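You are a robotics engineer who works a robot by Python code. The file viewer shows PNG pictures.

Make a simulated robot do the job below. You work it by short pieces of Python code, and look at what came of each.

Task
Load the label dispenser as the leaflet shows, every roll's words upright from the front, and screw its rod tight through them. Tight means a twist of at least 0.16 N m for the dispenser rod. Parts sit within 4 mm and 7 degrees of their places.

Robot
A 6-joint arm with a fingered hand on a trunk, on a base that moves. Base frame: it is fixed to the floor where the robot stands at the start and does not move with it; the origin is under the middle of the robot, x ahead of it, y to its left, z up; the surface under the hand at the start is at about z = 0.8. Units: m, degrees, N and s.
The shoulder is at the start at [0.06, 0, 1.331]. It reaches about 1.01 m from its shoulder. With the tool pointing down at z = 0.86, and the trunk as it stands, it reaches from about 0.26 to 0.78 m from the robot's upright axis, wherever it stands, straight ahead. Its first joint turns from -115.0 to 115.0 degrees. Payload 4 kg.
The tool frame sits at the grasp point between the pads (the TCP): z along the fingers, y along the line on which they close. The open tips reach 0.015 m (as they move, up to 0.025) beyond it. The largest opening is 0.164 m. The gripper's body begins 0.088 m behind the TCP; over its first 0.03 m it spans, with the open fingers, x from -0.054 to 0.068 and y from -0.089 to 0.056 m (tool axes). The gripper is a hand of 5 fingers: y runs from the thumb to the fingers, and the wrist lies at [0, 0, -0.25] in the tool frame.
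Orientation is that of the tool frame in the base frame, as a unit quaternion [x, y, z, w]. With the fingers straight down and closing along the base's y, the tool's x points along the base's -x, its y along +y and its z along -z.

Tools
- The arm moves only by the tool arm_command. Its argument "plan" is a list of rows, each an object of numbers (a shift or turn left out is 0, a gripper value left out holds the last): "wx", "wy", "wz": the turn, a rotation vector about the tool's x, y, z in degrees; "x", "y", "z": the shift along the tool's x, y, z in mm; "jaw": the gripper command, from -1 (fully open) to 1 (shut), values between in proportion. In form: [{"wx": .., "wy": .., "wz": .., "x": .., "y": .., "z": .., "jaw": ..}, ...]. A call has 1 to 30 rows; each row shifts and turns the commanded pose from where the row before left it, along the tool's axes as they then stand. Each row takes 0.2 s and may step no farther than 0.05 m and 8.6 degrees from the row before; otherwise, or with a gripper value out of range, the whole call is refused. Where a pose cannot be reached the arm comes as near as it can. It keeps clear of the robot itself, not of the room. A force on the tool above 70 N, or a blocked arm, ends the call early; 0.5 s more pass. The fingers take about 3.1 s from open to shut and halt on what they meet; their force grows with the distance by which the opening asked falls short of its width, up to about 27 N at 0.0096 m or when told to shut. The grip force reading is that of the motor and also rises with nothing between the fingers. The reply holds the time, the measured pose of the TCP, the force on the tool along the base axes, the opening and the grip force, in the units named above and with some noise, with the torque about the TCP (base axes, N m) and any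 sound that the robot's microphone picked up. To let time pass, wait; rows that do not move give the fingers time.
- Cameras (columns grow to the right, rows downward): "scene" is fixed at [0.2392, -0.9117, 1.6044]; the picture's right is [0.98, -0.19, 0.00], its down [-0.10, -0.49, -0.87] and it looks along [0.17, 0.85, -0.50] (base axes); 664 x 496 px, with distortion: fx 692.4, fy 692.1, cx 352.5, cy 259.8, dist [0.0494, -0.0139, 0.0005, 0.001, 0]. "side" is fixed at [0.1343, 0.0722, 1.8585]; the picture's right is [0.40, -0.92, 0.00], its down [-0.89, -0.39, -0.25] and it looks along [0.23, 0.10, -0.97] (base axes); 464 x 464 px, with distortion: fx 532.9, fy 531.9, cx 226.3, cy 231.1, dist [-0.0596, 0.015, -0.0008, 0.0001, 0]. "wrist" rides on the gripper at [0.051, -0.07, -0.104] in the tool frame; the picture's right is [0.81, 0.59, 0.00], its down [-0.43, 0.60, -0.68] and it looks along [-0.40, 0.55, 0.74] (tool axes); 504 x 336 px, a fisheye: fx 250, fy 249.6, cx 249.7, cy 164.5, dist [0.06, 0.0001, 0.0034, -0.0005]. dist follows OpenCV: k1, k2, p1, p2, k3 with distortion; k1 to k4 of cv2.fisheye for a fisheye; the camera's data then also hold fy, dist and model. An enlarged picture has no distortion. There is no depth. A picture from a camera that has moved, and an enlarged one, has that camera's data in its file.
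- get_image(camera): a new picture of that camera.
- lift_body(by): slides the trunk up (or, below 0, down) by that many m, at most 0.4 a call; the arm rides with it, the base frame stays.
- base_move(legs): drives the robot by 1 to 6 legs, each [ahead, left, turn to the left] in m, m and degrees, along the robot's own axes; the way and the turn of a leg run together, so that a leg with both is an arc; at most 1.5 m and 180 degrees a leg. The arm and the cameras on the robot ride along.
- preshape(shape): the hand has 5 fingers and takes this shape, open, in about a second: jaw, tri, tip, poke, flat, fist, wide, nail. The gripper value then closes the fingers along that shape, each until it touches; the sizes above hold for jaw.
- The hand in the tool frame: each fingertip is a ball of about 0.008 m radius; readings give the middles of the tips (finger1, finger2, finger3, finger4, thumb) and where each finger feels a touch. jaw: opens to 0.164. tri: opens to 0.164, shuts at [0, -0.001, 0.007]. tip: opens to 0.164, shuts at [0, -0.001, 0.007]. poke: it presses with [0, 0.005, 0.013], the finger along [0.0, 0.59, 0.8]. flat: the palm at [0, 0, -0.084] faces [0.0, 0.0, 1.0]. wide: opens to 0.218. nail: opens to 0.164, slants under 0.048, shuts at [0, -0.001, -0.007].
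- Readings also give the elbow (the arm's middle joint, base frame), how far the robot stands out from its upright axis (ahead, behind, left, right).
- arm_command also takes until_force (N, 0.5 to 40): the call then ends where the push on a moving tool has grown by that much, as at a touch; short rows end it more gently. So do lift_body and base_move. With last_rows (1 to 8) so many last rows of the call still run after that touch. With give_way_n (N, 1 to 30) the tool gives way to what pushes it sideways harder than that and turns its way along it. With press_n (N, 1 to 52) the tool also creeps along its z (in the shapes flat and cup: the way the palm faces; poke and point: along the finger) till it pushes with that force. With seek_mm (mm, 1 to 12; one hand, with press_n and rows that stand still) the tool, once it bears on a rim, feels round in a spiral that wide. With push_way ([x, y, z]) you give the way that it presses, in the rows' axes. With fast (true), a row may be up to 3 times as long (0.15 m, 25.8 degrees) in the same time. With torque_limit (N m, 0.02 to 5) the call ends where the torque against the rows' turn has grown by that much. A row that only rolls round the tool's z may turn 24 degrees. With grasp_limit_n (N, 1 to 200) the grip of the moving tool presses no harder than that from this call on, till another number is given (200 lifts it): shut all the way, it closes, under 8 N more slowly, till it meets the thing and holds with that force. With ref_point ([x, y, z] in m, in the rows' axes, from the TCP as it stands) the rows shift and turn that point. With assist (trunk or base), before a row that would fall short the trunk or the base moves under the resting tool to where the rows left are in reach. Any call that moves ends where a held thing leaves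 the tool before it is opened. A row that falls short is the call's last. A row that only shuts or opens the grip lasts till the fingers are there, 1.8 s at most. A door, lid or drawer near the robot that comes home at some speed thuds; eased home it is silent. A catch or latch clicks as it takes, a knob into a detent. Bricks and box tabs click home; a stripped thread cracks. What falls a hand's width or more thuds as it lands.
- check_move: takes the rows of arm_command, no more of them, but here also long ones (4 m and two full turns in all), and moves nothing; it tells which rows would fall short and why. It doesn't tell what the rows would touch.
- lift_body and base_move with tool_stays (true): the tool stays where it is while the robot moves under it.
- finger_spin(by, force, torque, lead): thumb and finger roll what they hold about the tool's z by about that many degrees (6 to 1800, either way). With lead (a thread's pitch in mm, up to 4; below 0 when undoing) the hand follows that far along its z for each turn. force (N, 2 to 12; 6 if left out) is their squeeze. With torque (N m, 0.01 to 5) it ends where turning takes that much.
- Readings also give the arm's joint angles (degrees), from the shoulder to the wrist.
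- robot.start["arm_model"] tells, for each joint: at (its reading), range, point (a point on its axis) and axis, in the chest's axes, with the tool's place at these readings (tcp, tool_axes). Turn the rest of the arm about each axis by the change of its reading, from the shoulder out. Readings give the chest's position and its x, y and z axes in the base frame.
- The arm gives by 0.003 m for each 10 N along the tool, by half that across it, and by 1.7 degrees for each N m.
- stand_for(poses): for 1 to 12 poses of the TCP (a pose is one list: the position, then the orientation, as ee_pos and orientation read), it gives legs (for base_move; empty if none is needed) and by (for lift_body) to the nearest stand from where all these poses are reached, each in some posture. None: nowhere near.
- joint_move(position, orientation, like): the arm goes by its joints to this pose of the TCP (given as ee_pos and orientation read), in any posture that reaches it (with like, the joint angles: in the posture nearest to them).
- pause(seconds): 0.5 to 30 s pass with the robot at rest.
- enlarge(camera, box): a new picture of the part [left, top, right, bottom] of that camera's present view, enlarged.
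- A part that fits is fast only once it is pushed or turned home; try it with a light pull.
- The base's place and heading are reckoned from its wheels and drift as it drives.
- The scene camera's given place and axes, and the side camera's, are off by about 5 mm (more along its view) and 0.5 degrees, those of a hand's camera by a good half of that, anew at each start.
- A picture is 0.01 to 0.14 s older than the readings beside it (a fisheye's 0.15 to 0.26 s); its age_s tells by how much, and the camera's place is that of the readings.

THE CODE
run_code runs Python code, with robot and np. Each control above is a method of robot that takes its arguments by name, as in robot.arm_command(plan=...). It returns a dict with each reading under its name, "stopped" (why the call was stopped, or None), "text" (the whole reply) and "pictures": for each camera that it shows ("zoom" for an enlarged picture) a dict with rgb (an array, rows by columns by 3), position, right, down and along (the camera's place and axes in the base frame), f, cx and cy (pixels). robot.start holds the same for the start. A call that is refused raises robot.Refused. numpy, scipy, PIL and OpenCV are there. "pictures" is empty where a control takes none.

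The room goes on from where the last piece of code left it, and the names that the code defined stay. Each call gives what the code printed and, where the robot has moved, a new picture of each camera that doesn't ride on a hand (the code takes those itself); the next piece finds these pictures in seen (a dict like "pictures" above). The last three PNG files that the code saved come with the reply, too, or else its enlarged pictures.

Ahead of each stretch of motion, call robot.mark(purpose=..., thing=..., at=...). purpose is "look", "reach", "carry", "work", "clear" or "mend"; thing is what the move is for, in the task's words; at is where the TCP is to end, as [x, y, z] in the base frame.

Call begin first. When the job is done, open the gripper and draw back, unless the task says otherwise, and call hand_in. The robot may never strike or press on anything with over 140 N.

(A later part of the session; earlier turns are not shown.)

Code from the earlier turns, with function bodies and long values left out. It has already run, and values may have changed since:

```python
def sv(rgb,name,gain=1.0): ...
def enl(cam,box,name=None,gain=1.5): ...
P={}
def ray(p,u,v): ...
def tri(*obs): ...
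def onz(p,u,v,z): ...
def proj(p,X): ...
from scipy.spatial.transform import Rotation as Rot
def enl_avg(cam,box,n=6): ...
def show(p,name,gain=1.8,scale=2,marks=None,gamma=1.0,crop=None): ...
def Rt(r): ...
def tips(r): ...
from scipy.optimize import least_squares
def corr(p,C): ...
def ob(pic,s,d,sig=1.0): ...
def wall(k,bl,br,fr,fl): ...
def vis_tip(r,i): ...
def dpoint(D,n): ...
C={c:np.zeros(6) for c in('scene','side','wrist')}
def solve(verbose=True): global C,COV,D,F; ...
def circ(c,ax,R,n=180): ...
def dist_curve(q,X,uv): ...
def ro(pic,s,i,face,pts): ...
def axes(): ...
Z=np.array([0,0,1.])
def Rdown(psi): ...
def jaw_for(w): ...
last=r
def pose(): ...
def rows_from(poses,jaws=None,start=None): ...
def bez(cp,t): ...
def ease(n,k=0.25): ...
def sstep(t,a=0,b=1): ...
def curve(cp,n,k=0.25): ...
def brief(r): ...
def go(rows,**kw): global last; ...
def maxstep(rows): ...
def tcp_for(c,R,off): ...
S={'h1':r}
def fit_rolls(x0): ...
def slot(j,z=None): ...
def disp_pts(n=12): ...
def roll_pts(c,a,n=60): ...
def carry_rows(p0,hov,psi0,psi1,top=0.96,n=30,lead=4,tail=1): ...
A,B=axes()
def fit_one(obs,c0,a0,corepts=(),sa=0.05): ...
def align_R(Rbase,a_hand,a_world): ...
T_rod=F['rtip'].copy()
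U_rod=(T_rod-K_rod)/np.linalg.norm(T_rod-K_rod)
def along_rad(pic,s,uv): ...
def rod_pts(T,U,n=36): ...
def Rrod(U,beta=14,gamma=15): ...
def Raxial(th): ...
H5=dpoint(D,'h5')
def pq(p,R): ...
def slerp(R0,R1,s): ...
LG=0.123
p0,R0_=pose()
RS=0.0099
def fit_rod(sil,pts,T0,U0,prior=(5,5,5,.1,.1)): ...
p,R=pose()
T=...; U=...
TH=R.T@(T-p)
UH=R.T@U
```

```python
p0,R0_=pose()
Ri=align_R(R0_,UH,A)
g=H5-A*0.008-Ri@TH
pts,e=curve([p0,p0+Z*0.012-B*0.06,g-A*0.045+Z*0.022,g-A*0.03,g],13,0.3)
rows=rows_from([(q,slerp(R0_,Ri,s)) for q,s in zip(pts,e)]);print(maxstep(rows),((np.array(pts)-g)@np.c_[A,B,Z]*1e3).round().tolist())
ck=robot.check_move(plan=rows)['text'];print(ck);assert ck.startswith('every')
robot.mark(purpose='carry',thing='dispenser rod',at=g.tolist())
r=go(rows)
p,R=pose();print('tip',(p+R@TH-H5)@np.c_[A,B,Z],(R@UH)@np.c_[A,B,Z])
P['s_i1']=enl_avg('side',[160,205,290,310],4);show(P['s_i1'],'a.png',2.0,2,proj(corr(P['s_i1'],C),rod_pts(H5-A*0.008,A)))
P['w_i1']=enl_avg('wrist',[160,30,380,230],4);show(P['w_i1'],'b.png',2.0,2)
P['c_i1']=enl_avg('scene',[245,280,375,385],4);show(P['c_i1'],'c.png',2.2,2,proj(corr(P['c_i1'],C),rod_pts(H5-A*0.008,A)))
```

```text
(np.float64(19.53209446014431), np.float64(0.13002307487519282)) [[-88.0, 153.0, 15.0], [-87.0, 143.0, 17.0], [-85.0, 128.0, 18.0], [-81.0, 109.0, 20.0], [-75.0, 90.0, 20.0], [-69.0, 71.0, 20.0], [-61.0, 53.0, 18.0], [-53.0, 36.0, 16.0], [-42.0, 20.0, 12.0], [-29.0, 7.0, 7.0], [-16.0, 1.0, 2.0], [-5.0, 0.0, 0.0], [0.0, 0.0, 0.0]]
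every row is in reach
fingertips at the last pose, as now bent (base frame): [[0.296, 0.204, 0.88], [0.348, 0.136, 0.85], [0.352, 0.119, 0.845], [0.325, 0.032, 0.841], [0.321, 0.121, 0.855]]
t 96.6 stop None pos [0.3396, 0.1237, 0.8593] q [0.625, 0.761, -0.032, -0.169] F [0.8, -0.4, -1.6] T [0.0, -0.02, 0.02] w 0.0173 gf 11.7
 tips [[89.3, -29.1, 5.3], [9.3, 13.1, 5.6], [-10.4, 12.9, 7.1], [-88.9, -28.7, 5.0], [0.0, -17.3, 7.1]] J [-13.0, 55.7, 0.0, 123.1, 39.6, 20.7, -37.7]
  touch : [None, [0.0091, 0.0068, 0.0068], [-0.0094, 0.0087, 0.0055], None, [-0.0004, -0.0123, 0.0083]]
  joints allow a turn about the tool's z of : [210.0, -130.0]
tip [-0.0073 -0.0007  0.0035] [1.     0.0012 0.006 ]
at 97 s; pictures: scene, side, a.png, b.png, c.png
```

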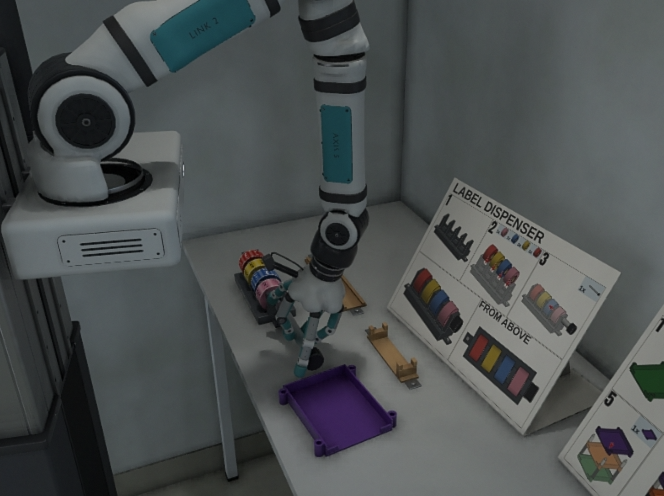

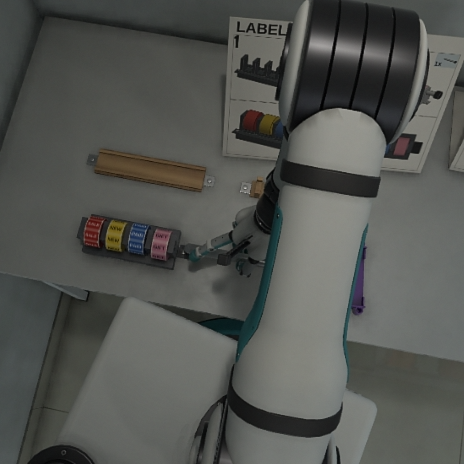

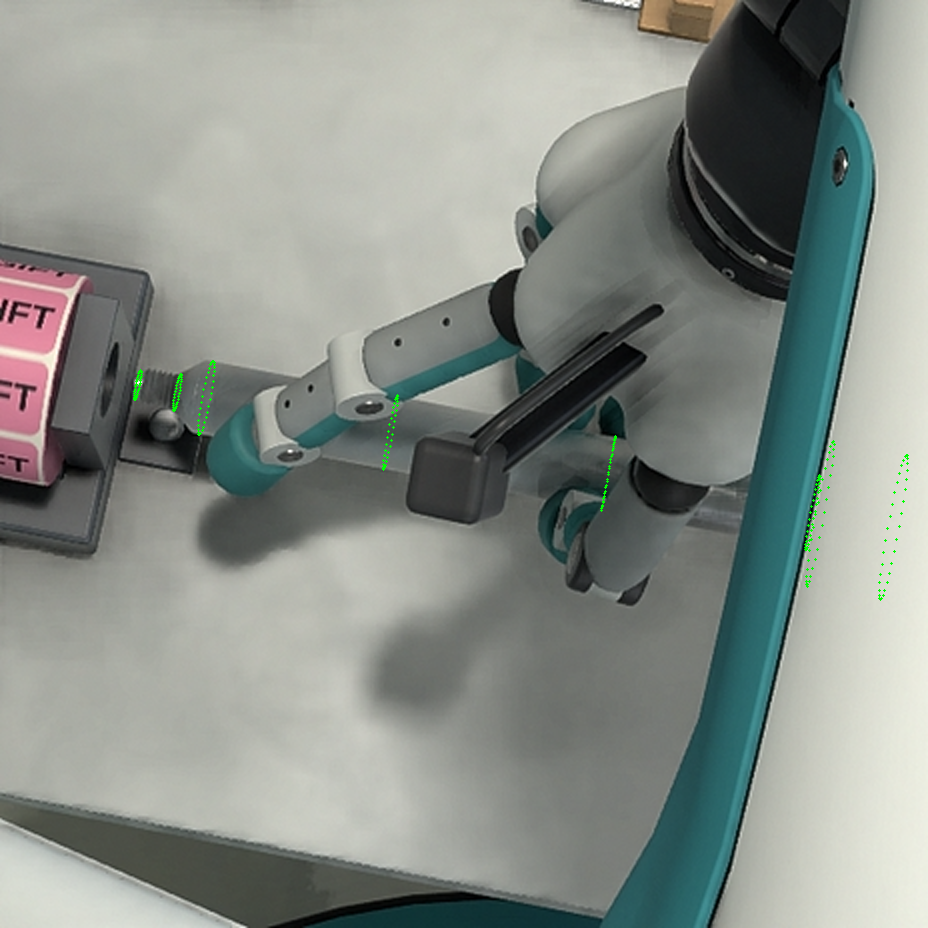

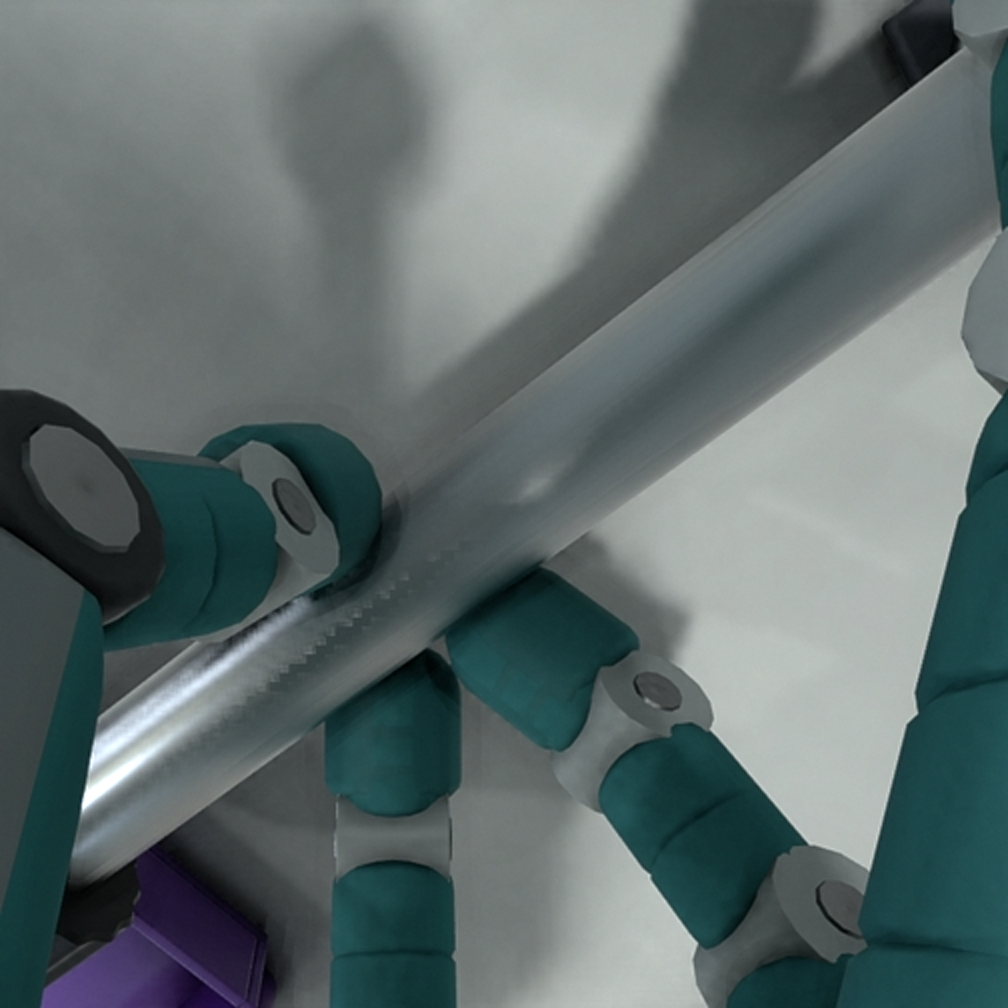

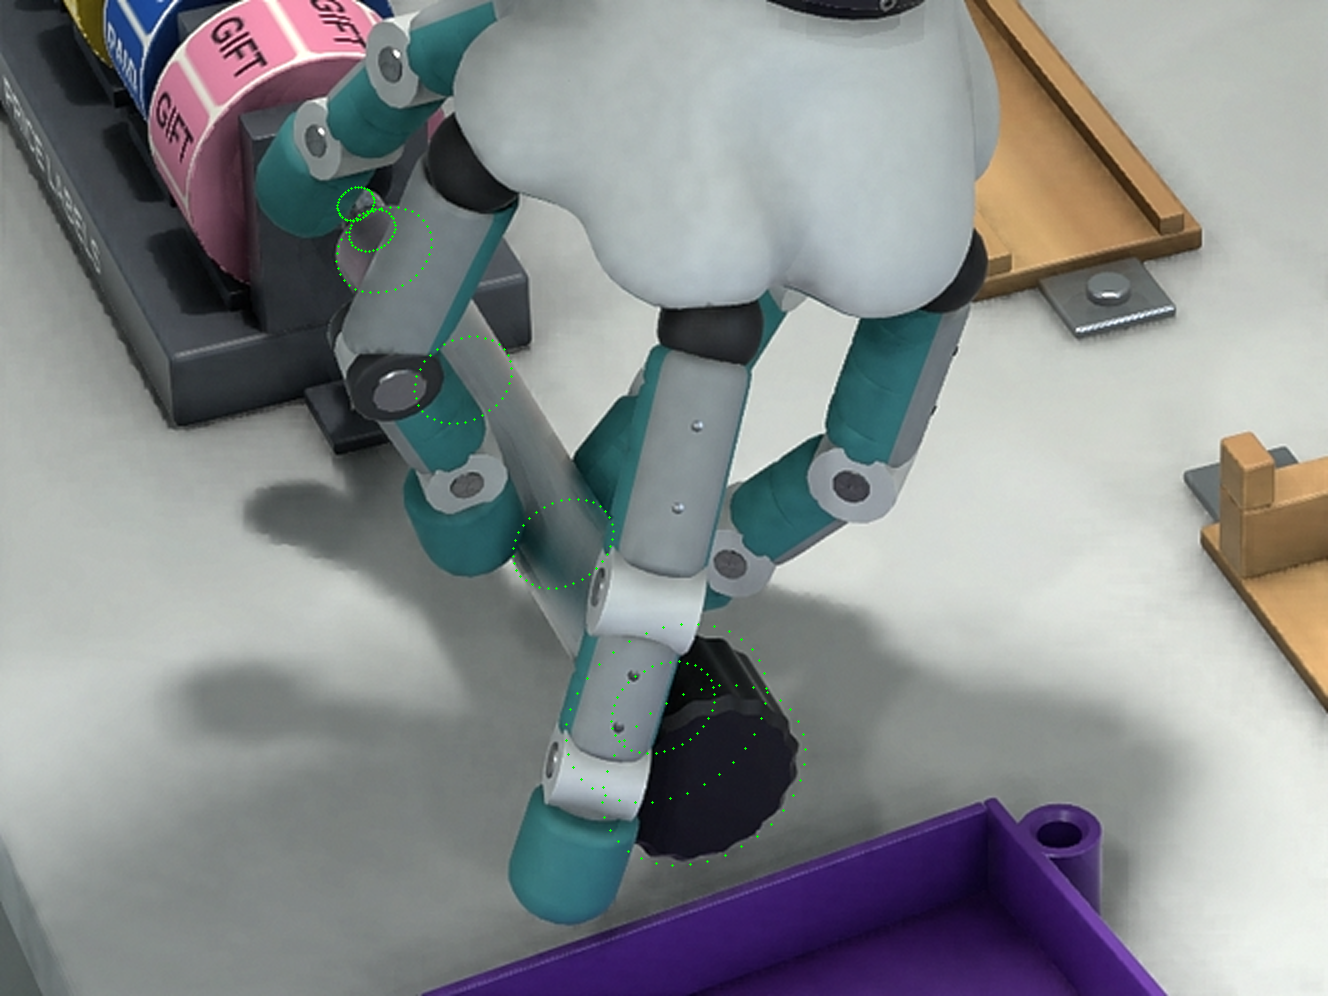

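```python
P['s_i2']=enl_avg('side',[165,215,242,292],4);show(P['s_i2'],'a.png',2.4,2)
P['c_i2']=enl_avg('scene',[250,285,360,368],4);show(P['c_i2'],'b.png',2.6,2)
```

```text
at 97 s; pictures: a.png, b.png
```

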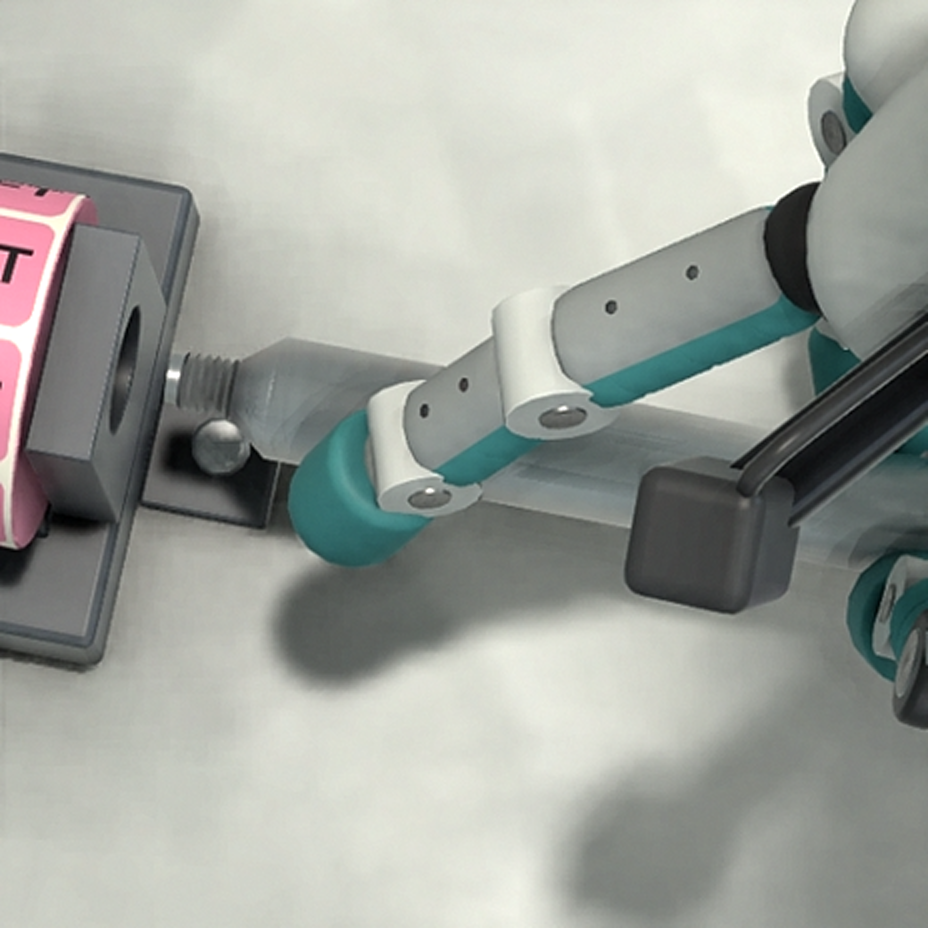

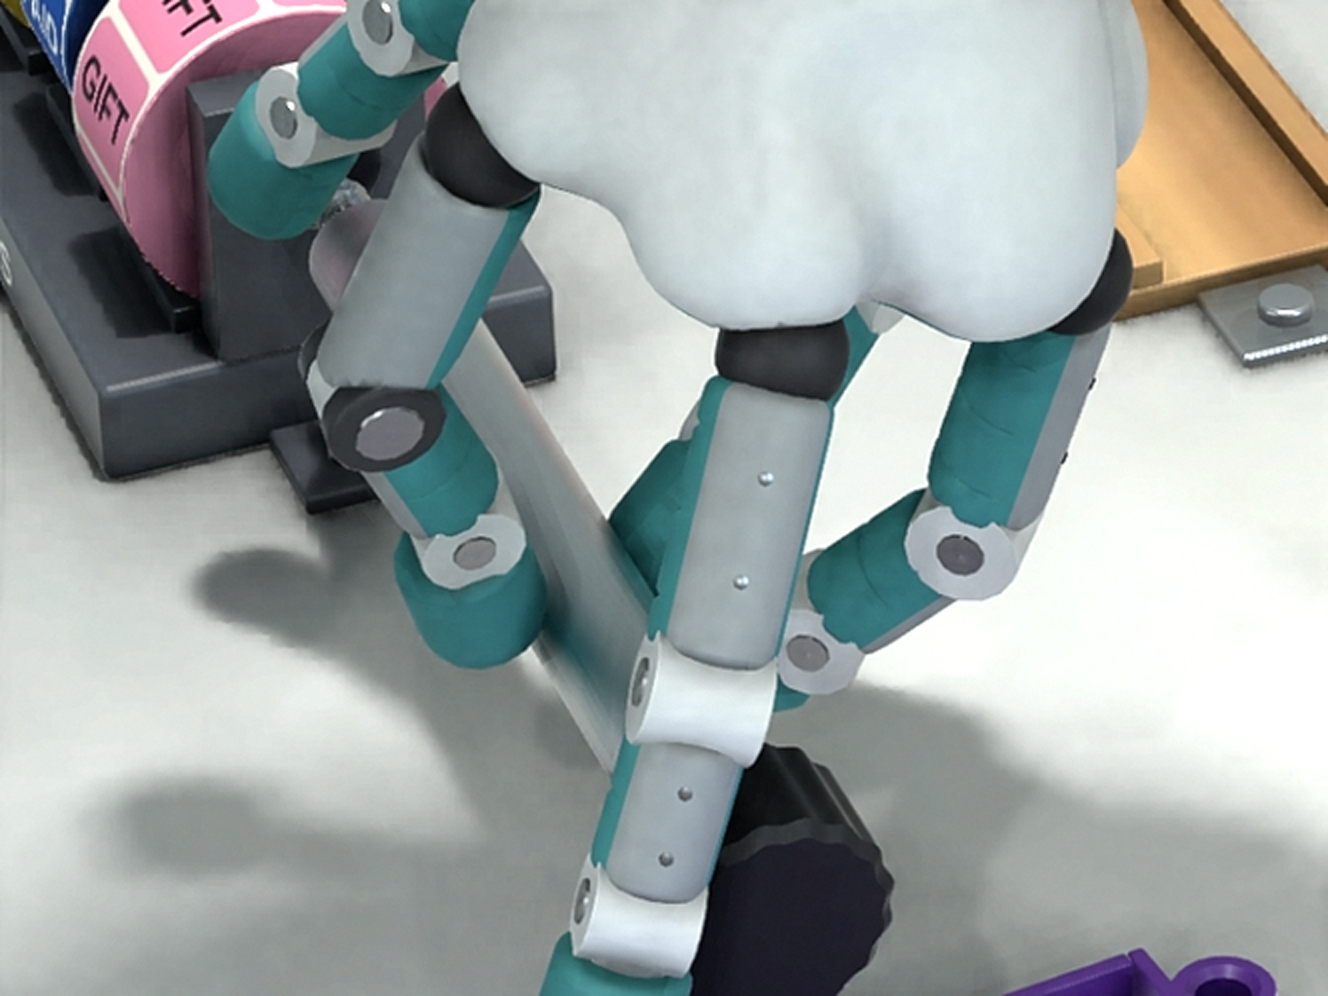

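```python
def circ_res(pic,s,uv,T,U,al,rad):
    q=corr(P[pic],C);o_,d=ray(q,(uv[0]+.5)/s-.5,(uv[1]+.5)/s-.5);c_=T-U*al*1e-3
    X=o_+d*((c_-o_)@U)/(d@U);return np.linalg.norm(X-c_)*1e3-rad
print('ref',[round(circ_res('c_o',2,uv,T_rod,U_rod,al,0),1) for uv,al in[((400,81),17),((336,140),17),((900,614),187),((748,740),187),((1018,765),208),((900,884),208),((940,693),208)]])
def fit_rod(sil,pts,circs,T0,U0,prior=(5,5,5,.1,.1)):
    u=np.cross(U0,Z);u/=np.linalg.norm(u);v=np.cross(u,U0)
    def un(x):
        U=U0+x[3]*u+x[4]*v;return T0+x[:3]*1e-3,U/np.linalg.norm(U)
    def res(x):
        T,U=un(x);o=[]
        for pic,s,uvs in sil:
            q=corr(P[pic],C);sig=0.3
            for uv in uvs:
                o_,d=ray(q,(uv[0]+.5)/s-.5,(uv[1]+.5)/s-.5);n=np.cross(d,U);n/=np.linalg.norm(n)
                o.append((abs((o_-T)@n)-RS)*1e3/sig)
        for pic,s,al,uv in pts:
            o_,d=ray(corr(P[pic],C),(uv[0]+.5)/s-.5,(uv[1]+.5)/s-.5);o+=list(np.cross(T-U*al*1e-3-o_,d)*1e3/0.4)
        for pic,s,al,rad,uv in circs: o.append(circ_res(pic,s,uv,T,U,al,rad)/0.4)
        return np.r_[o,x/np.array(prior)]
    s=least_squares(res,np.zeros(5),x_scale=[1,1,1,.01,.01],loss='soft_l1');print('res',s.fun.round(1));return un(s.x)
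p,R=pose()
T,U=fit_rod([('s_i2',2,[(295,338),(430,363),(280,459),(490,502),(620,526),(650,406),(750,427)]),('s_i1',2,[(735,531),(745,454)][:1]),
 ('c_i2',2,[(490,330),(600,512),(540,665),(600,765)])],[('s_i2',2,0,(170,378))],
 [('c_i2',2,17,9.9,(372,200)),('c_i2',2,17,9.9,(309,255)),('c_i2',2,187,18.5,(785,746)),('c_i2',2,208,18.5,(893,905)),('c_i2',2,208,18.5,(805,822)),('c_i1',2,208,18.5,(685,858))],p+R@TH,R@UH)
print('tip',(T-H5)@np.c_[A,B,Z],'dir',U@np.c_[A,B,Z],'at grip',(T-U*LG-H5)@np.c_[A,B,Z])
```

```text
ref [np.float64(9.0), np.float64(9.4), np.float64(17.6), np.float64(17.2), np.float64(18.1), np.float64(17.9), np.float64(17.7)]
res [ 0.1  0.4 -0.8  0.8  0.4 -0.3 -1.3 -3.6  1.2  0.1  0.1 -0.3 -0.1  0.4  0.1 -0.4  0.1 -1.2 -0.4 -0.6 -3.5  0.2 -0.  -0.8 -0.  -0. ]
tip [-0.0077  0.0002 -0.0005] dir [1.     0.0007 0.0052] at grip [-0.1307  0.0002 -0.0012]
at 97 s; pictures: none, as the robot has not moved
```

```python
def wrows(steps,R=None):
    R=pose()[1] if R is None else R
    return [dict(zip('xyz',(R.T@np.array(s,float)).round(3).tolist())) for s in steps]
def fb(r): 
    M=np.c_[A,B,Z];print('F(A,B,Z)',(np.array(r['ft_force'])@M).round(1),'T',(np.array(r['ft_torque'])@M).round(2),'TCP',((np.array(r['ee_pos'])-H5)@M*1e3).round(1))
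p_ins0=pose()[0];fb(last)
robot.mark(purpose='work',thing='dispenser rod',at=(p_ins0+A*0.098).tolist())
r=go(wrows([A*3+Z*0.3,A*5+Z*0.2]+[A*5]*8),until_force=7);fb(r)
P['s_i3']=enl_avg('side',[140,205,250,300],3);show(P['s_i3'],'a.png',2.4,2)
```

```text
F(A,B,Z) [-0.6  0.7 -1.6] T [-0.02 -0.    0.02] TCP [-132.5    4.7    7.4]
t 99.0 stop None pos [0.3277, 0.1708, 0.859] q [0.625, 0.761, -0.033, -0.168] F [-0.2, -0.2, -1.9] T [0.01, 0.0, 0.0] w 0.0176 gf 12.5
 tips [[89.3, -29.1, 5.3], [9.3, 13.1, 5.6], [-10.4, 12.9, 7.1], [-88.9, -28.7, 5.0], [0.0, -17.3, 7.1]] J [-20.7, 55.7, 0.0, 122.7, 46.3, 20.7, -36.6]
  touch : [None, [0.0085, 0.0075, 0.007], [-0.01, 0.0078, 0.0063], [-0.0807, -0.0204, -0.0141], [-0.0001, -0.0123, 0.0074]]
  joints allow a turn about the tool's z of : [210.0, -130.0]
F(A,B,Z) [-0.2 -0.2 -1.9] T [-0.    0.01  0.  ] TCP [-83.9   3.3   7.1]
at 99 s; pictures: scene, side, a.png
```

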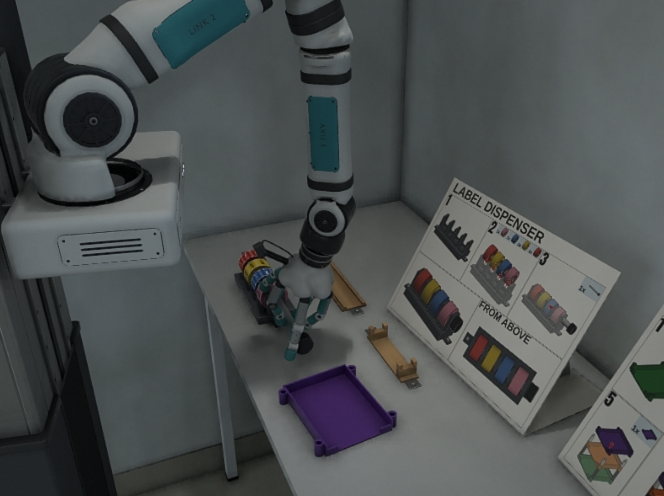

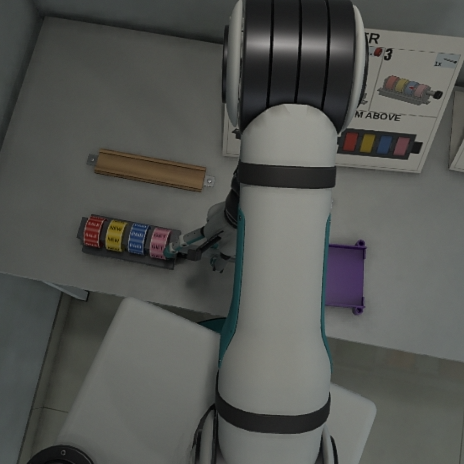

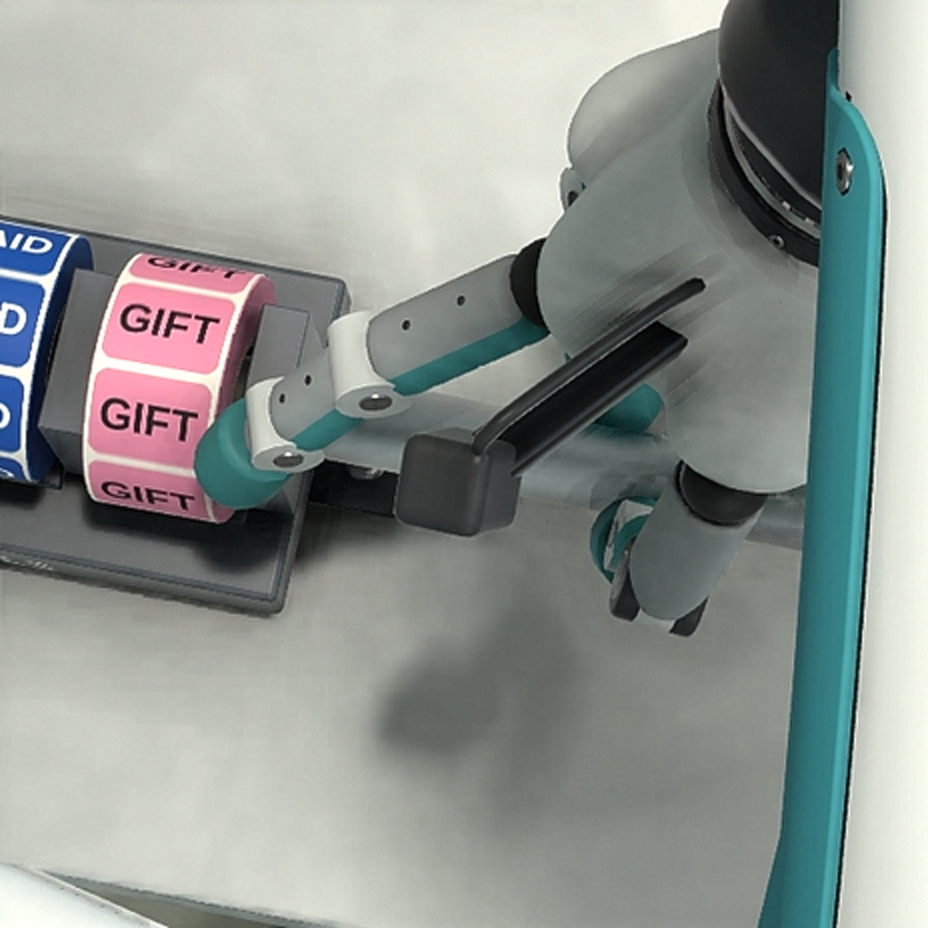

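```python
r=go(wrows([A*5+B*0.1]*11+[A*3]),until_force=7);fb(r)
P['s_i3']=enl_avg('side',[110,200,230,300],3);show(P['s_i3'],'a.png',2.4,2)
P['c_i3']=enl_avg('scene',[225,250,355,360],3);show(P['c_i3'],'b.png',2.4,2)
```

```text
t 101.7 stop None pos [0.3176, 0.2279, 0.8601] q [0.625, 0.761, -0.032, -0.169] F [-0.7, -2.2, -0.4] T [0.0, 0.01, 0.01] w 0.0176 gf 11.7
 tips [[89.3, -29.1, 5.3], [10.6, 13.2, 6.8], [-10.4, 12.9, 7.1], [-88.9, -28.7, 5.0], [0.0, -17.3, 7.1]] J [-29.4, 56.0, 0.0, 120.5, 50.6, 21.8, -31.9]
  touch : [None, [0.0084, 0.0066, 0.0071], [-0.01, 0.0074, 0.0058], None, [0.0002, -0.0118, 0.0079]]
  joints allow a turn about the tool's z of : [200.0, -140.0]
F(A,B,Z) [-2.  -1.2 -0.4] T [0.01 0.   0.01] TCP [-26.    5.8   8.2]
at 102 s; pictures: scene, side, a.png, b.png
```

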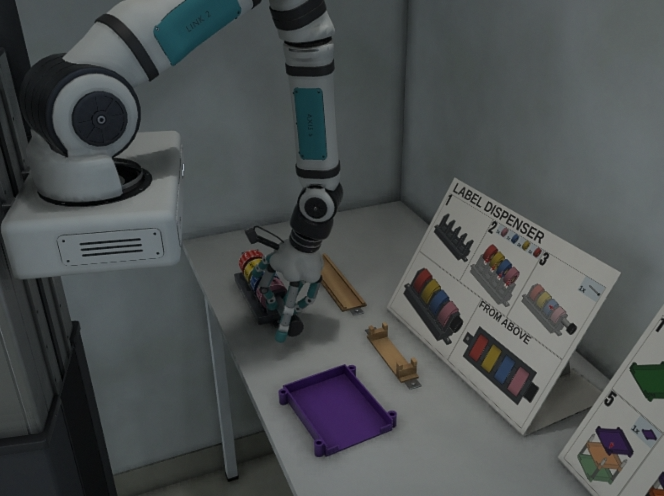

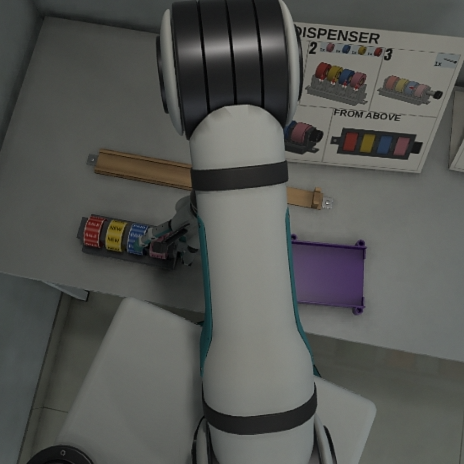

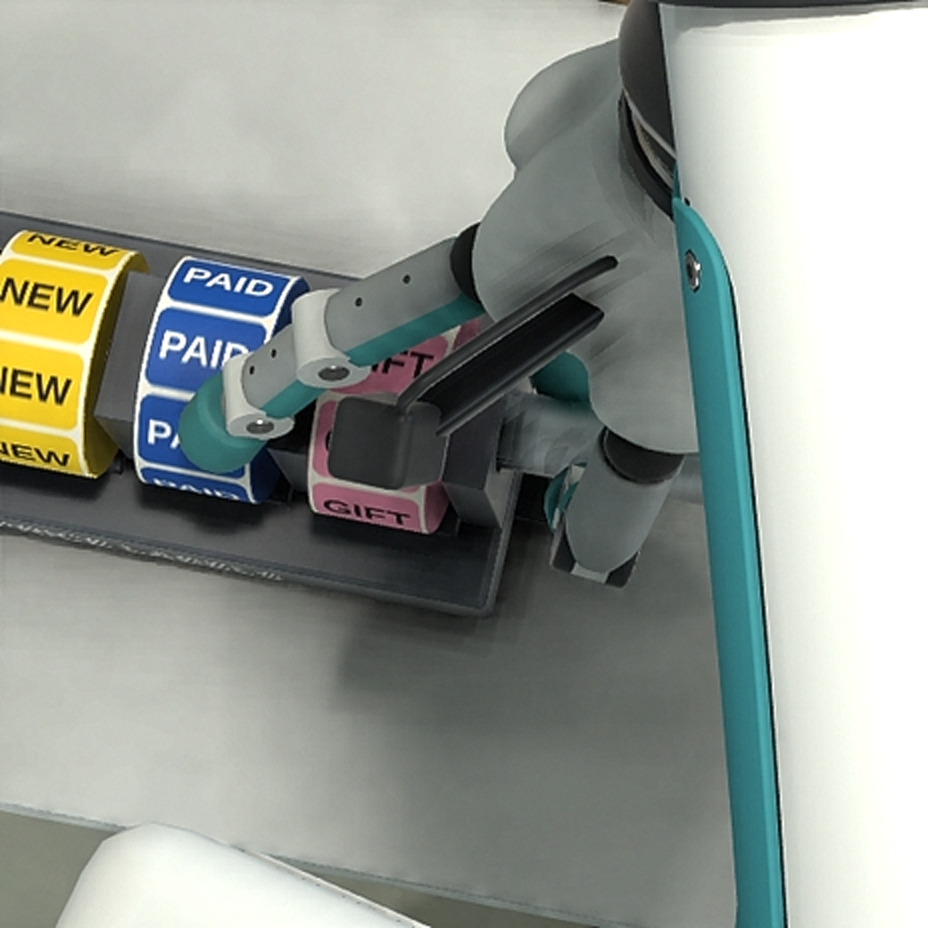

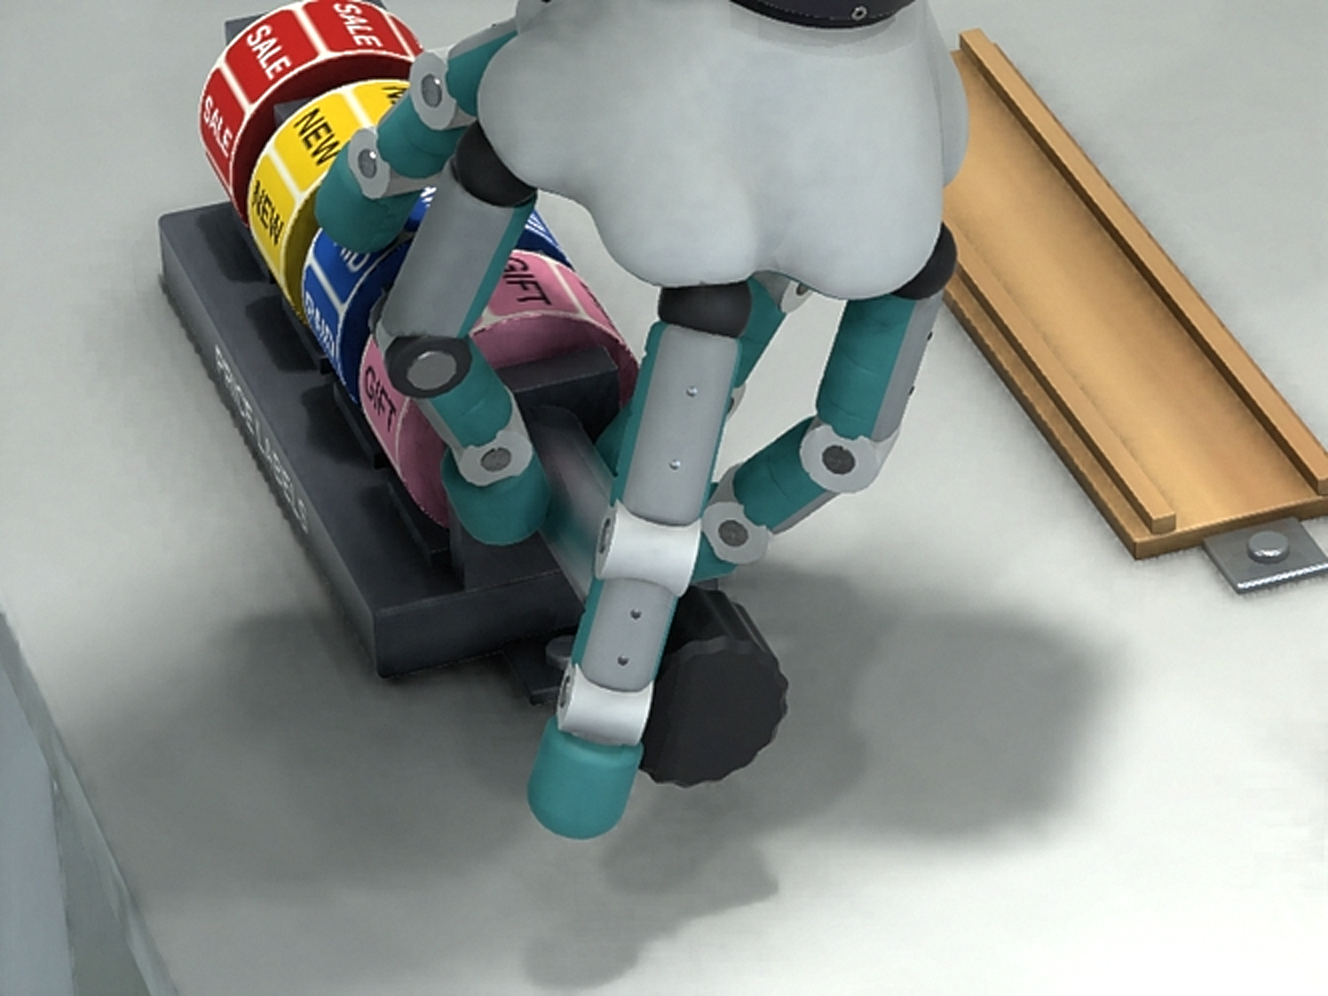

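```python
def knuckle(pic,uv,pos,quat,az,side):
    R=Rot.from_quat(quat).as_matrix();o,d=ray(corr(P[pic],C),(uv[0]+.5)/2-.5,(uv[1]+.5)/2-.5)
    o=R.T@(o-np.array(pos));d=R.T@d
    rad=np.array([np.sin(np.radians(az)),np.cos(np.radians(az)),0]);n=np.cross(rad,Z)
    sg=np.sign(o@n);X=o+d*(sg*0.0105-o@n)/(d@n);return (np.array([X@rad,X[2]])*1e3).round(1)
print('s17',[knuckle('c_i3',uv,last['ee_pos'],last['orientation'],-36,1) for uv in[(838,458),(731,530)]])
print('s34',[knuckle('c_g1',uv,[0.4654,0.2953,0.8522],[0.626,0.78,0.001,0],-36,1) for uv in[(988,543),(923,682)]])
print('s28',[knuckle('c_g2',uv,[0.4441,0.4063,0.853],[0.626,0.78,0,-0.001],-36,1) for uv in[(932,355),(856,498)]])
print('s52',[knuckle('c_h1',uv,S['h1']['ee_pos'],S['h1']['orientation'],-36,1) for uv in[(951,573),(926,693)]])
print('wrist s17',[knuckle('w_r4b',uv,[0.5144,0.0719,0.8706],[0.629,0.757,-0.026,-0.173],36,1) for uv in[(838,908),(655,693)]])
print('wrist s52',[knuckle('w_h1',uv,S['h1']['ee_pos'],S['h1']['orientation'],36,1) for uv in[(765,538)]])
print('table',tri((corr(P['c_d'],C),(768+.5)/2-.5,(981+.5)/2-.5),(corr(P['s_d2'],C),(831+.5)/2-.5,(649+.5)/2-.5)),tri((corr(P['c_d'],C),(566+.5)/2-.5,(946+.5)/2-.5),(corr(P['s_d2'],C),(661+.5)/2-.5,(783+.5)/2-.5)))
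print('tray',tri((corr(P['c_o'],C),(57+.5)/2-.5,(646+.5)/2-.5),(corr(P['w_o'],C),(835+.5)/3-.5,(298+.5)/3-.5)))
```

```text
s17 [array([ 47.9, -38. ]), array([32.2, -8.3])]
s34 [array([ 61.1, -41.3]), array([ 49.4, -10. ])]
s28 [array([ 58.6, -39.6]), array([44.6, -8.3])]
s52 [array([ 70.8, -46.4]), array([ 65.4, -13.1])]
wrist s17 [array([ 46.8, -39.4]), array([ 30.9, -10.6])]
wrist s52 [array([ 63.6, -15.1])]
table (array([0.2999, 0.2276, 0.8008]), [np.float64(0.3), np.float64(0.3)]) (array([0.2677, 0.2443, 0.8005]), [np.float64(0.2), np.float64(0.2)])
tray (array([0.409 , 0.059 , 0.8243]), [np.float64(0.6), np.float64(0.6)])
at 102 s; pictures: none, as the robot has not moved
```

```python
ZT=0.8007
def hand_spheres(s,idle_parked=True):
    out=[]
    def finger(az,pts):
        d=np.array([np.sin(np.radians(az)),np.cos(np.radians(az)),0])
        P3=[d*r_+Z*z for r_,z in pts]
        for a_,b_ in zip(P3,P3[1:]):
            for t in np.linspace(0,1,5): out.append([*(a_+(b_-a_)*t),11,az])
        out[-1][3]=9
    S_=[17,28,34,52,90]
    pip=(np.interp(s,S_,[47.5,58,61.1,70.8,75]),np.interp(s,S_,[-38.5,-39.6,-41.3,-46.4,-47]))
    dip=(np.interp(s,S_,[31.5,44.6,49.4,64.5,86]),np.interp(s,S_,[-9,-8.5,-10,-14,-15]))
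    for az in(36,-36,180): finger(az,[(42,-90),pip,dip,(s,6.5)])
    for az in(108,-108): finger(az,[(42,-90),(84,-53),(106,-28),(118,-10)] if idle_parked else [(42,-90),(76,-47),(88,-16),(94,5)])
    for az in np.arange(0,360,20):
        for z in(-96,-112,-128): out.append([48*np.sin(np.radians(az)),48*np.cos(np.radians(az)),z,8,999])
    out+=[[51,-70,-104,22,998],[0,0,-170,36,997],[0,0,-210,40,997],[0,0,-250,56,997]]
    return np.array(out,float)
def sd_box(X,lo,hi):
    q=np.maximum(np.array(lo)-X,X-np.array(hi));return np.linalg.norm(np.maximum(q,0),axis=1)+np.minimum(q.max(1),0)
def sd_cyl(X,a0,a1,rad):
    q=np.c_[np.hypot(X[:,1],X[:,2])-rad,np.maximum(a0-X[:,0],X[:,0]-a1)];return np.linalg.norm(np.maximum(q,0),axis=1)+np.minimum(q.max(1),0)
M_=np.c_[A,B,Z]
tc=np.array([0.409,0.059,0.8245]);tyaw=np.radians(19.5);TM=np.c_[[np.cos(tyaw),np.sin(tyaw),0],[-np.sin(tyaw),np.cos(tyaw),0],Z]
lb=np.array([0.535,0.25,0.80]);ln=np.cross(np.array([0.6000,0.0525,0.8126])-[0.5378,0.2434,0.8121],np.array([0.695,0.305,1.05])-[0.5378,0.2434,0.8121]);ln/=np.linalg.norm(ln);ln*=-np.sign(ln[0])
def clearance(p,R,s,din,parked=True):
    H=hand_spheres(s,parked);W=p+H[:,:3]@R.T*1e-3;X=(W-H5)@M_*1e3
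    d={'table':(W[:,2]-ZT)*1e3,'rolls':sd_cyl(X,10,176,30),'walls':sd_box(X,[0,-18.7,-33],[186,18.7,15.8]),'base':sd_box(X,[-2,-40,-52],[188,40,-32]),
       'shaft':sd_cyl(X,din-186,0,9.9),'knob':sd_cyl(X,din-210,din-186,18.3),'tray':sd_box((W-tc)@TM*1e3,[-135,-160,-30],[15,0,0]),
       'rest':sd_box(X,[-240,140,-52],[-110,180,-18]),'leaflet':np.where(W[:,1]<0.33,(W-[0.5378,0.2434,0.8121])@ln*1e3,999)}
    return {k:(round(float((v-H[:,3]).min()),1),int(H[np.argmin(v-H[:,3]),4])) for k,v in d.items()}
TH_=17.0
def knob_tcp(din,th=TH_,along=12.3):
    R=Raxial(th);return H5+A*(din-186-along)*1e-3-R[:,2]*0.0065,R
DIN=99
gk,Rk=knob_tcp(DIN);print(clearance(gk,Rk,33,DIN));print(clearance(knob_tcp(186)[0],Rk,28,186))
p0,R0_=pose()
def regrip_path(n=30):
    cp=[p0,p0-R0_[:,2]*0.06,p0-A*0.03+Z*0.085,gk-A*0.05+Z*0.10,gk-A*0.085+Z*0.045,gk-A*0.07+Z*0.008,gk-A*0.035+Z*0.001,gk]
    pts,e=curve(cp,n,0.25);out=[]
    for q,s in zip(pts,e):
        Rt_=Raxial(TH_+14*(1-sstep(s,0.7,0.97)))
        out.append((q,slerp(R0_,Rt_,0.5*np.clip((s-0.09)/0.66,0,1)+0.5*sstep(s,0.09,0.75))))
    return out,e
ps,e=regrip_path();sv_=[25 if s<0.1 else 25+8*min(1,(s-.1)/.2) for s in e]
rows=rows_from(ps,[jaw_for((2*s-16)*1e-3) for s in sv_]);print(maxstep(rows))
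for (q,S_),s in zip(ps,sv_):
    cl=clearance(q,S_,s,DIN);print(((q-H5)@M_*1e3).round(),{k:v for k,v in cl.items() if v[0]<14})
print(robot.check_move(plan=rows)['text'])
```

```text
{'table': (7.2, 36), 'rolls': (90.7, 180), 'walls': (82.0, 180), 'base': (96.3, 36), 'shaft': (12.8, 180), 'knob': (4.3, 180), 'tray': (5.1, 999), 'rest': (54.7, 108), 'leaflet': (131.4, 108)}
{'table': (8.8, 36), 'rolls': (5.1, 180), 'walls': (2.7, 180), 'base': (10.8, -36), 'shaft': (8.4, 180), 'knob': (-0.5, 180), 'tray': (46.4, 997), 'rest': (86.9, 108), 'leaflet': (124.7, 108)}
(np.float64(10.564954945478945), np.float64(7.026078991870216))
[-27.   6.  10.] {'rolls': (7.2, 36), 'walls': (2.9, 36), 'shaft': (3.3, 180), 'knob': (13.1, -108)}
[-27.   7.  14.] {'rolls': (8.6, 36), 'walls': (4.1, 36), 'shaft': (4.5, 180)}
[-29.   8.  19.] {'rolls': (10.7, 36), 'walls': (5.8, 36), 'shaft': (6.8, -36)}
[-31.   9.  25.] {'rolls': (13.5, 36), 'walls': (8.4, 36), 'shaft': (9.6, -36)}
[-33.  10.  32.] {'walls': (13.0, 36), 'shaft': (13.6, -36)}
[-37.  11.  41.] {}
[-43.  12.  49.] {}
[-50.  11.  57.] {}
[-59.  11.  64.] {}
[-68.  10.  69.] {}
[-78.   9.  72.] {}
[-88.   8.  74.] {}
[-99.   6.  75.] {}
[-109.    5.   74.] {}
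[-119.    4.   72.] {}
[-129.    3.   69.] {}
[-139.    3.   64.] {}
[-147.    2.   58.] {}
[-154.    1.   50.] {}
[-159.    1.   41.] {}
[-160.    0.   31.] {}
[-156.    0.   21.] {'tray': (12.3, 36)}
[-149.    0.   13.] {'tray': (3.8, 36)}
[-140.    0.    8.] {'knob': (11.7, 180), 'tray': (4.1, 36)}
[-131.    0.    5.] {'table': (11.2, 36), 'knob': (6.9, 180), 'tray': (5.7, 36)}
[-123.    0.    3.] {'table': (9.1, 36), 'knob': (5.5, 180), 'tray': (6.3, 999)}
[-117.    0.    3.] {'table': (8.0, 36), 'knob': (4.9, 180), 'tray': (4.3, 999)}
[-112.    0.    2.] {'table': (7.5, 36), 'knob': (4.5, 180), 'tray': (3.7, 999)}
[-108.    0.    2.] {'table': (7.3, 36), 'shaft': (13.3, 180), 'knob': (4.3, 180), 'tray': (4.3, 999)}
[-106.   -0.    2.] {'table': (7.2, 36), 'shaft': (12.8, 180), 'knob': (4.3, 180), 'tray': (5.1, 999)}
every row is in reach
fingertips at the last pose, as now bent (base frame): [[0.413, 0.181, 0.878], [0.338, 0.153, 0.838], [0.318, 0.149, 0.838], [0.239, 0.142, 0.878], [0.326, 0.16, 0.866]]
at 102 s; pictures: scene, side
```

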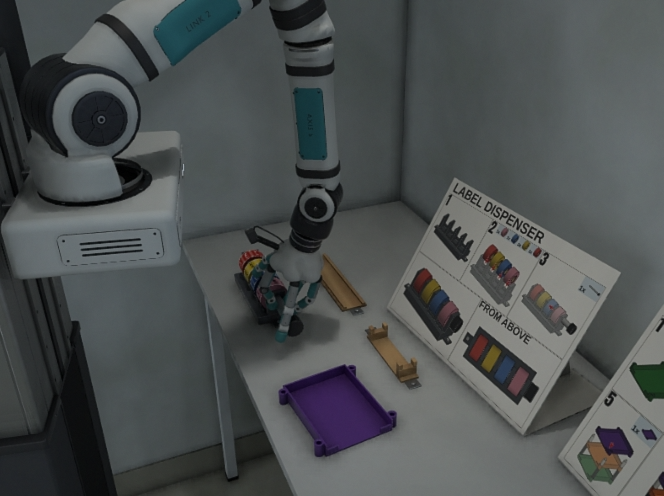

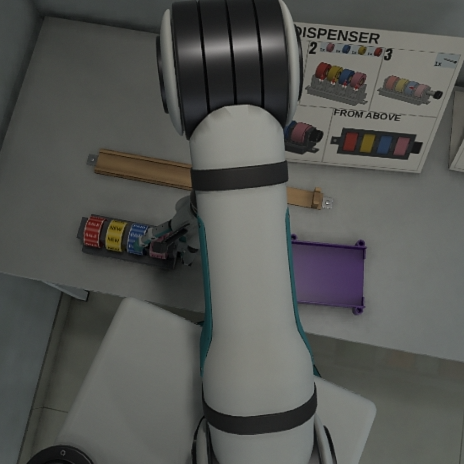

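```python
TH_=18.5
gk,Rk=knob_tcp(DIN,TH_)
def regrip_path(n=28):
    cp=[p0,p0-R0_[:,2]*0.06,p0-A*0.03+Z*0.085,gk-A*0.03+Z*0.10,gk-A*0.062+Z*0.05,gk-A*0.055+Z*0.012,gk-A*0.028+Z*0.003,gk-A*0.008+Z*0.001]
    pts,e=curve(cp,n,0.28);out=[]
    for q,s in zip(pts,e):
        Rt_=Raxial(TH_+3+14*(1-sstep(s,0.78,1.0)))
        out.append((q,slerp(R0_,Rt_,0.5*np.clip((s-0.09)/0.7,0,1)+0.5*sstep(s,0.09,0.79))))
    return out,e
ps,e=regrip_path();sv_=[25 if s<0.1 else 25+9*min(1,(s-.1)/.2) for s in e]
rows=rows_from(ps,[jaw_for((2*s-16)*1e-3) for s in sv_]);print(maxstep(rows))
for (q,S_),s in list(zip(ps,sv_))[5:]:
    cl=clearance(q,S_,s,DIN);print(((q-H5)@M_*1e3).round(),{k:v for k,v in cl.items() if v[0]<16})
print(clearance(gk,Rk,34,DIN));print(robot.check_move(plan=rows)['text'])
```

```text
(np.float64(10.250845526101738), np.float64(7.210695181464822))
[-36.  11.  39.] {}
[-41.  12.  48.] {}
[-47.  11.  56.] {}
[-54.  11.  63.] {}
[-63.  10.  69.] {}
[-72.   9.  73.] {}
[-82.   7.  75.] {}
[-92.   6.  76.] {}
[-102.    5.   75.] {}
[-112.    4.   72.] {}
[-122.    3.   68.] {}
[-130.    2.   63.] {}
[-137.    1.   55.] {}
[-143.    1.   47.] {}
[-146.    0.   37.] {}
[-145.    0.   27.] {}
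[-142.    0.   18.] {'tray': (15.7, 36)}
[-136.    0.   11.] {'knob': (11.1, 180), 'tray': (11.9, 36)}
[-129.    0.    7.] {'table': (15.5, 36), 'knob': (8.0, 180), 'tray': (11.9, 36)}
[-124.    0.    5.] {'table': (12.4, 36), 'knob': (6.5, 180), 'tray': (13.0, 36)}
[-119.    0.    4.] {'table': (10.8, 36), 'knob': (5.7, 180), 'tray': (14.2, 36)}
[-116.    0.    3.] {'table': (10.0, 36), 'shaft': (15.8, 180), 'knob': (5.2, 180), 'tray': (13.4, 999)}
[-113.    0.    3.] {'table': (9.7, 36), 'shaft': (14.8, 180), 'knob': (5.0, 180), 'tray': (13.0, 999)}
{'table': (7.5, 36), 'rolls': (89.5, 180), 'walls': (81.0, 180), 'base': (97.2, 36), 'shaft': (13.4, 180), 'knob': (4.9, 180), 'tray': (7.6, 999), 'rest': (54.9, 108), 'leaflet': (131.4, 108)}
every row is in reach
fingertips at the last pose, as now bent (base frame): [[0.414, 0.175, 0.878], [0.34, 0.144, 0.839], [0.32, 0.141, 0.838], [0.24, 0.137, 0.878], [0.328, 0.153, 0.866]]
at 102 s; pictures: scene, side
```

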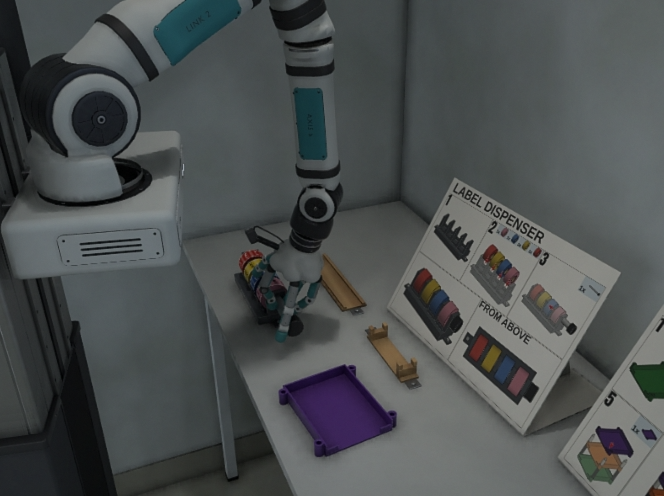

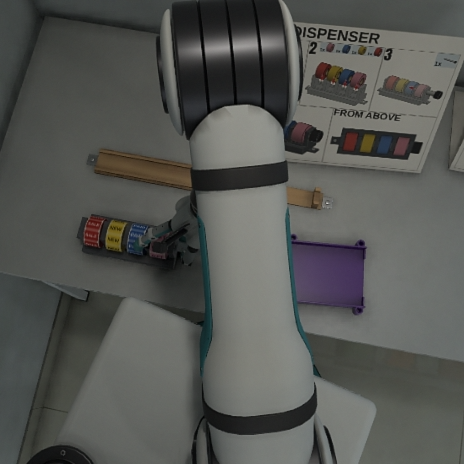

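```python
robot.mark(purpose='clear',thing='dispenser rod',at=(p0+Z*0.05).tolist())
r=go([{'jaw':jaw_for(0.034)}],grasp_limit_n=200)
p0,R0_=pose();ps,e=regrip_path()
rows=rows_from(ps,[jaw_for((2*s-16)*1e-3) for s in sv_])
robot.mark(purpose='reach',thing='dispenser rod knob',at=gk.tolist())
r=go(rows[:21]);fb(r)
p,R=pose();print('err',(p-ps[20][0])@M_*1e3,np.degrees(Rot.from_matrix(R@ps[20][1].T).as_rotvec())@M_)
P['s_k1']=enl_avg('side',[150,205,260,300],3);show(P['s_k1'],'a.png',2.4,2,proj(corr(P['s_k1'],C),rod_pts(H5+A*DIN*1e-3,A)))
P['w_k1']=enl_avg('wrist',[84,0,420,336],3);show(P['w_k1'],'b.png',2.4,2,proj(corr(P['w_k1'],C),rod_pts(H5+A*DIN*1e-3,A)))
P['c_k1']=enl_avg('scene',[225,250,385,390],3);show(P['c_k1'],'c.png',2.4,2,proj(corr(P['c_k1'],C),rod_pts(H5+A*DIN*1e-3,A)))
```

```text
t 103.2 stop None pos [0.3174, 0.2279, 0.8603] q [0.625, 0.761, -0.032, -0.169] F [0.2, 0.6, -0.1] T [0.04, 0.02, 0.01] w 0.0364 gf 0.0
 tips [[110.9, -35.6, -8.8], [14.1, 21.0, 6.5], [-15.3, 19.0, 5.8], [-110.5, -34.3, -8.7], [0.2, -26.3, 5.9]] J [-29.4, 55.9, 0.0, 120.5, 50.7, 21.8, -32.1]
  mean force : [-0.12, -0.45, -0.06]
  joints allow a turn about the tool's z of : [200.0, -140.0]
t 107.9 stop None pos [0.337, 0.1091, 0.8761] q [0.88, 0.096, -0.051, -0.463] F [0.3, 0.6, -0.7] T [-0.04, -0.01, -0.01] w 0.0531 gf 0.0
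 tips [[112.4, -37.0, -10.5], [20.5, 27.6, 5.8], [-20.4, 27.1, 6.0], [-112.6, -36.4, -11.1], [-0.3, -33.8, 7.2]] J [16.1, 68.3, 0.0, 118.4, 65.8, 52.5, -7.4]
  joints allow a turn about the tool's z of : [180.0, -160.0]
F(A,B,Z) [ 0.5  0.4 -0.7] T [-0.   -0.04 -0.01] TCP [-146.2   -1.1   24.2]
err [-0.6643 -1.2082 -2.5904] [ 0.0494  0.1462 -0.062 ]
at 108 s; pictures: scene, side, a.png, b.png, c.png
```

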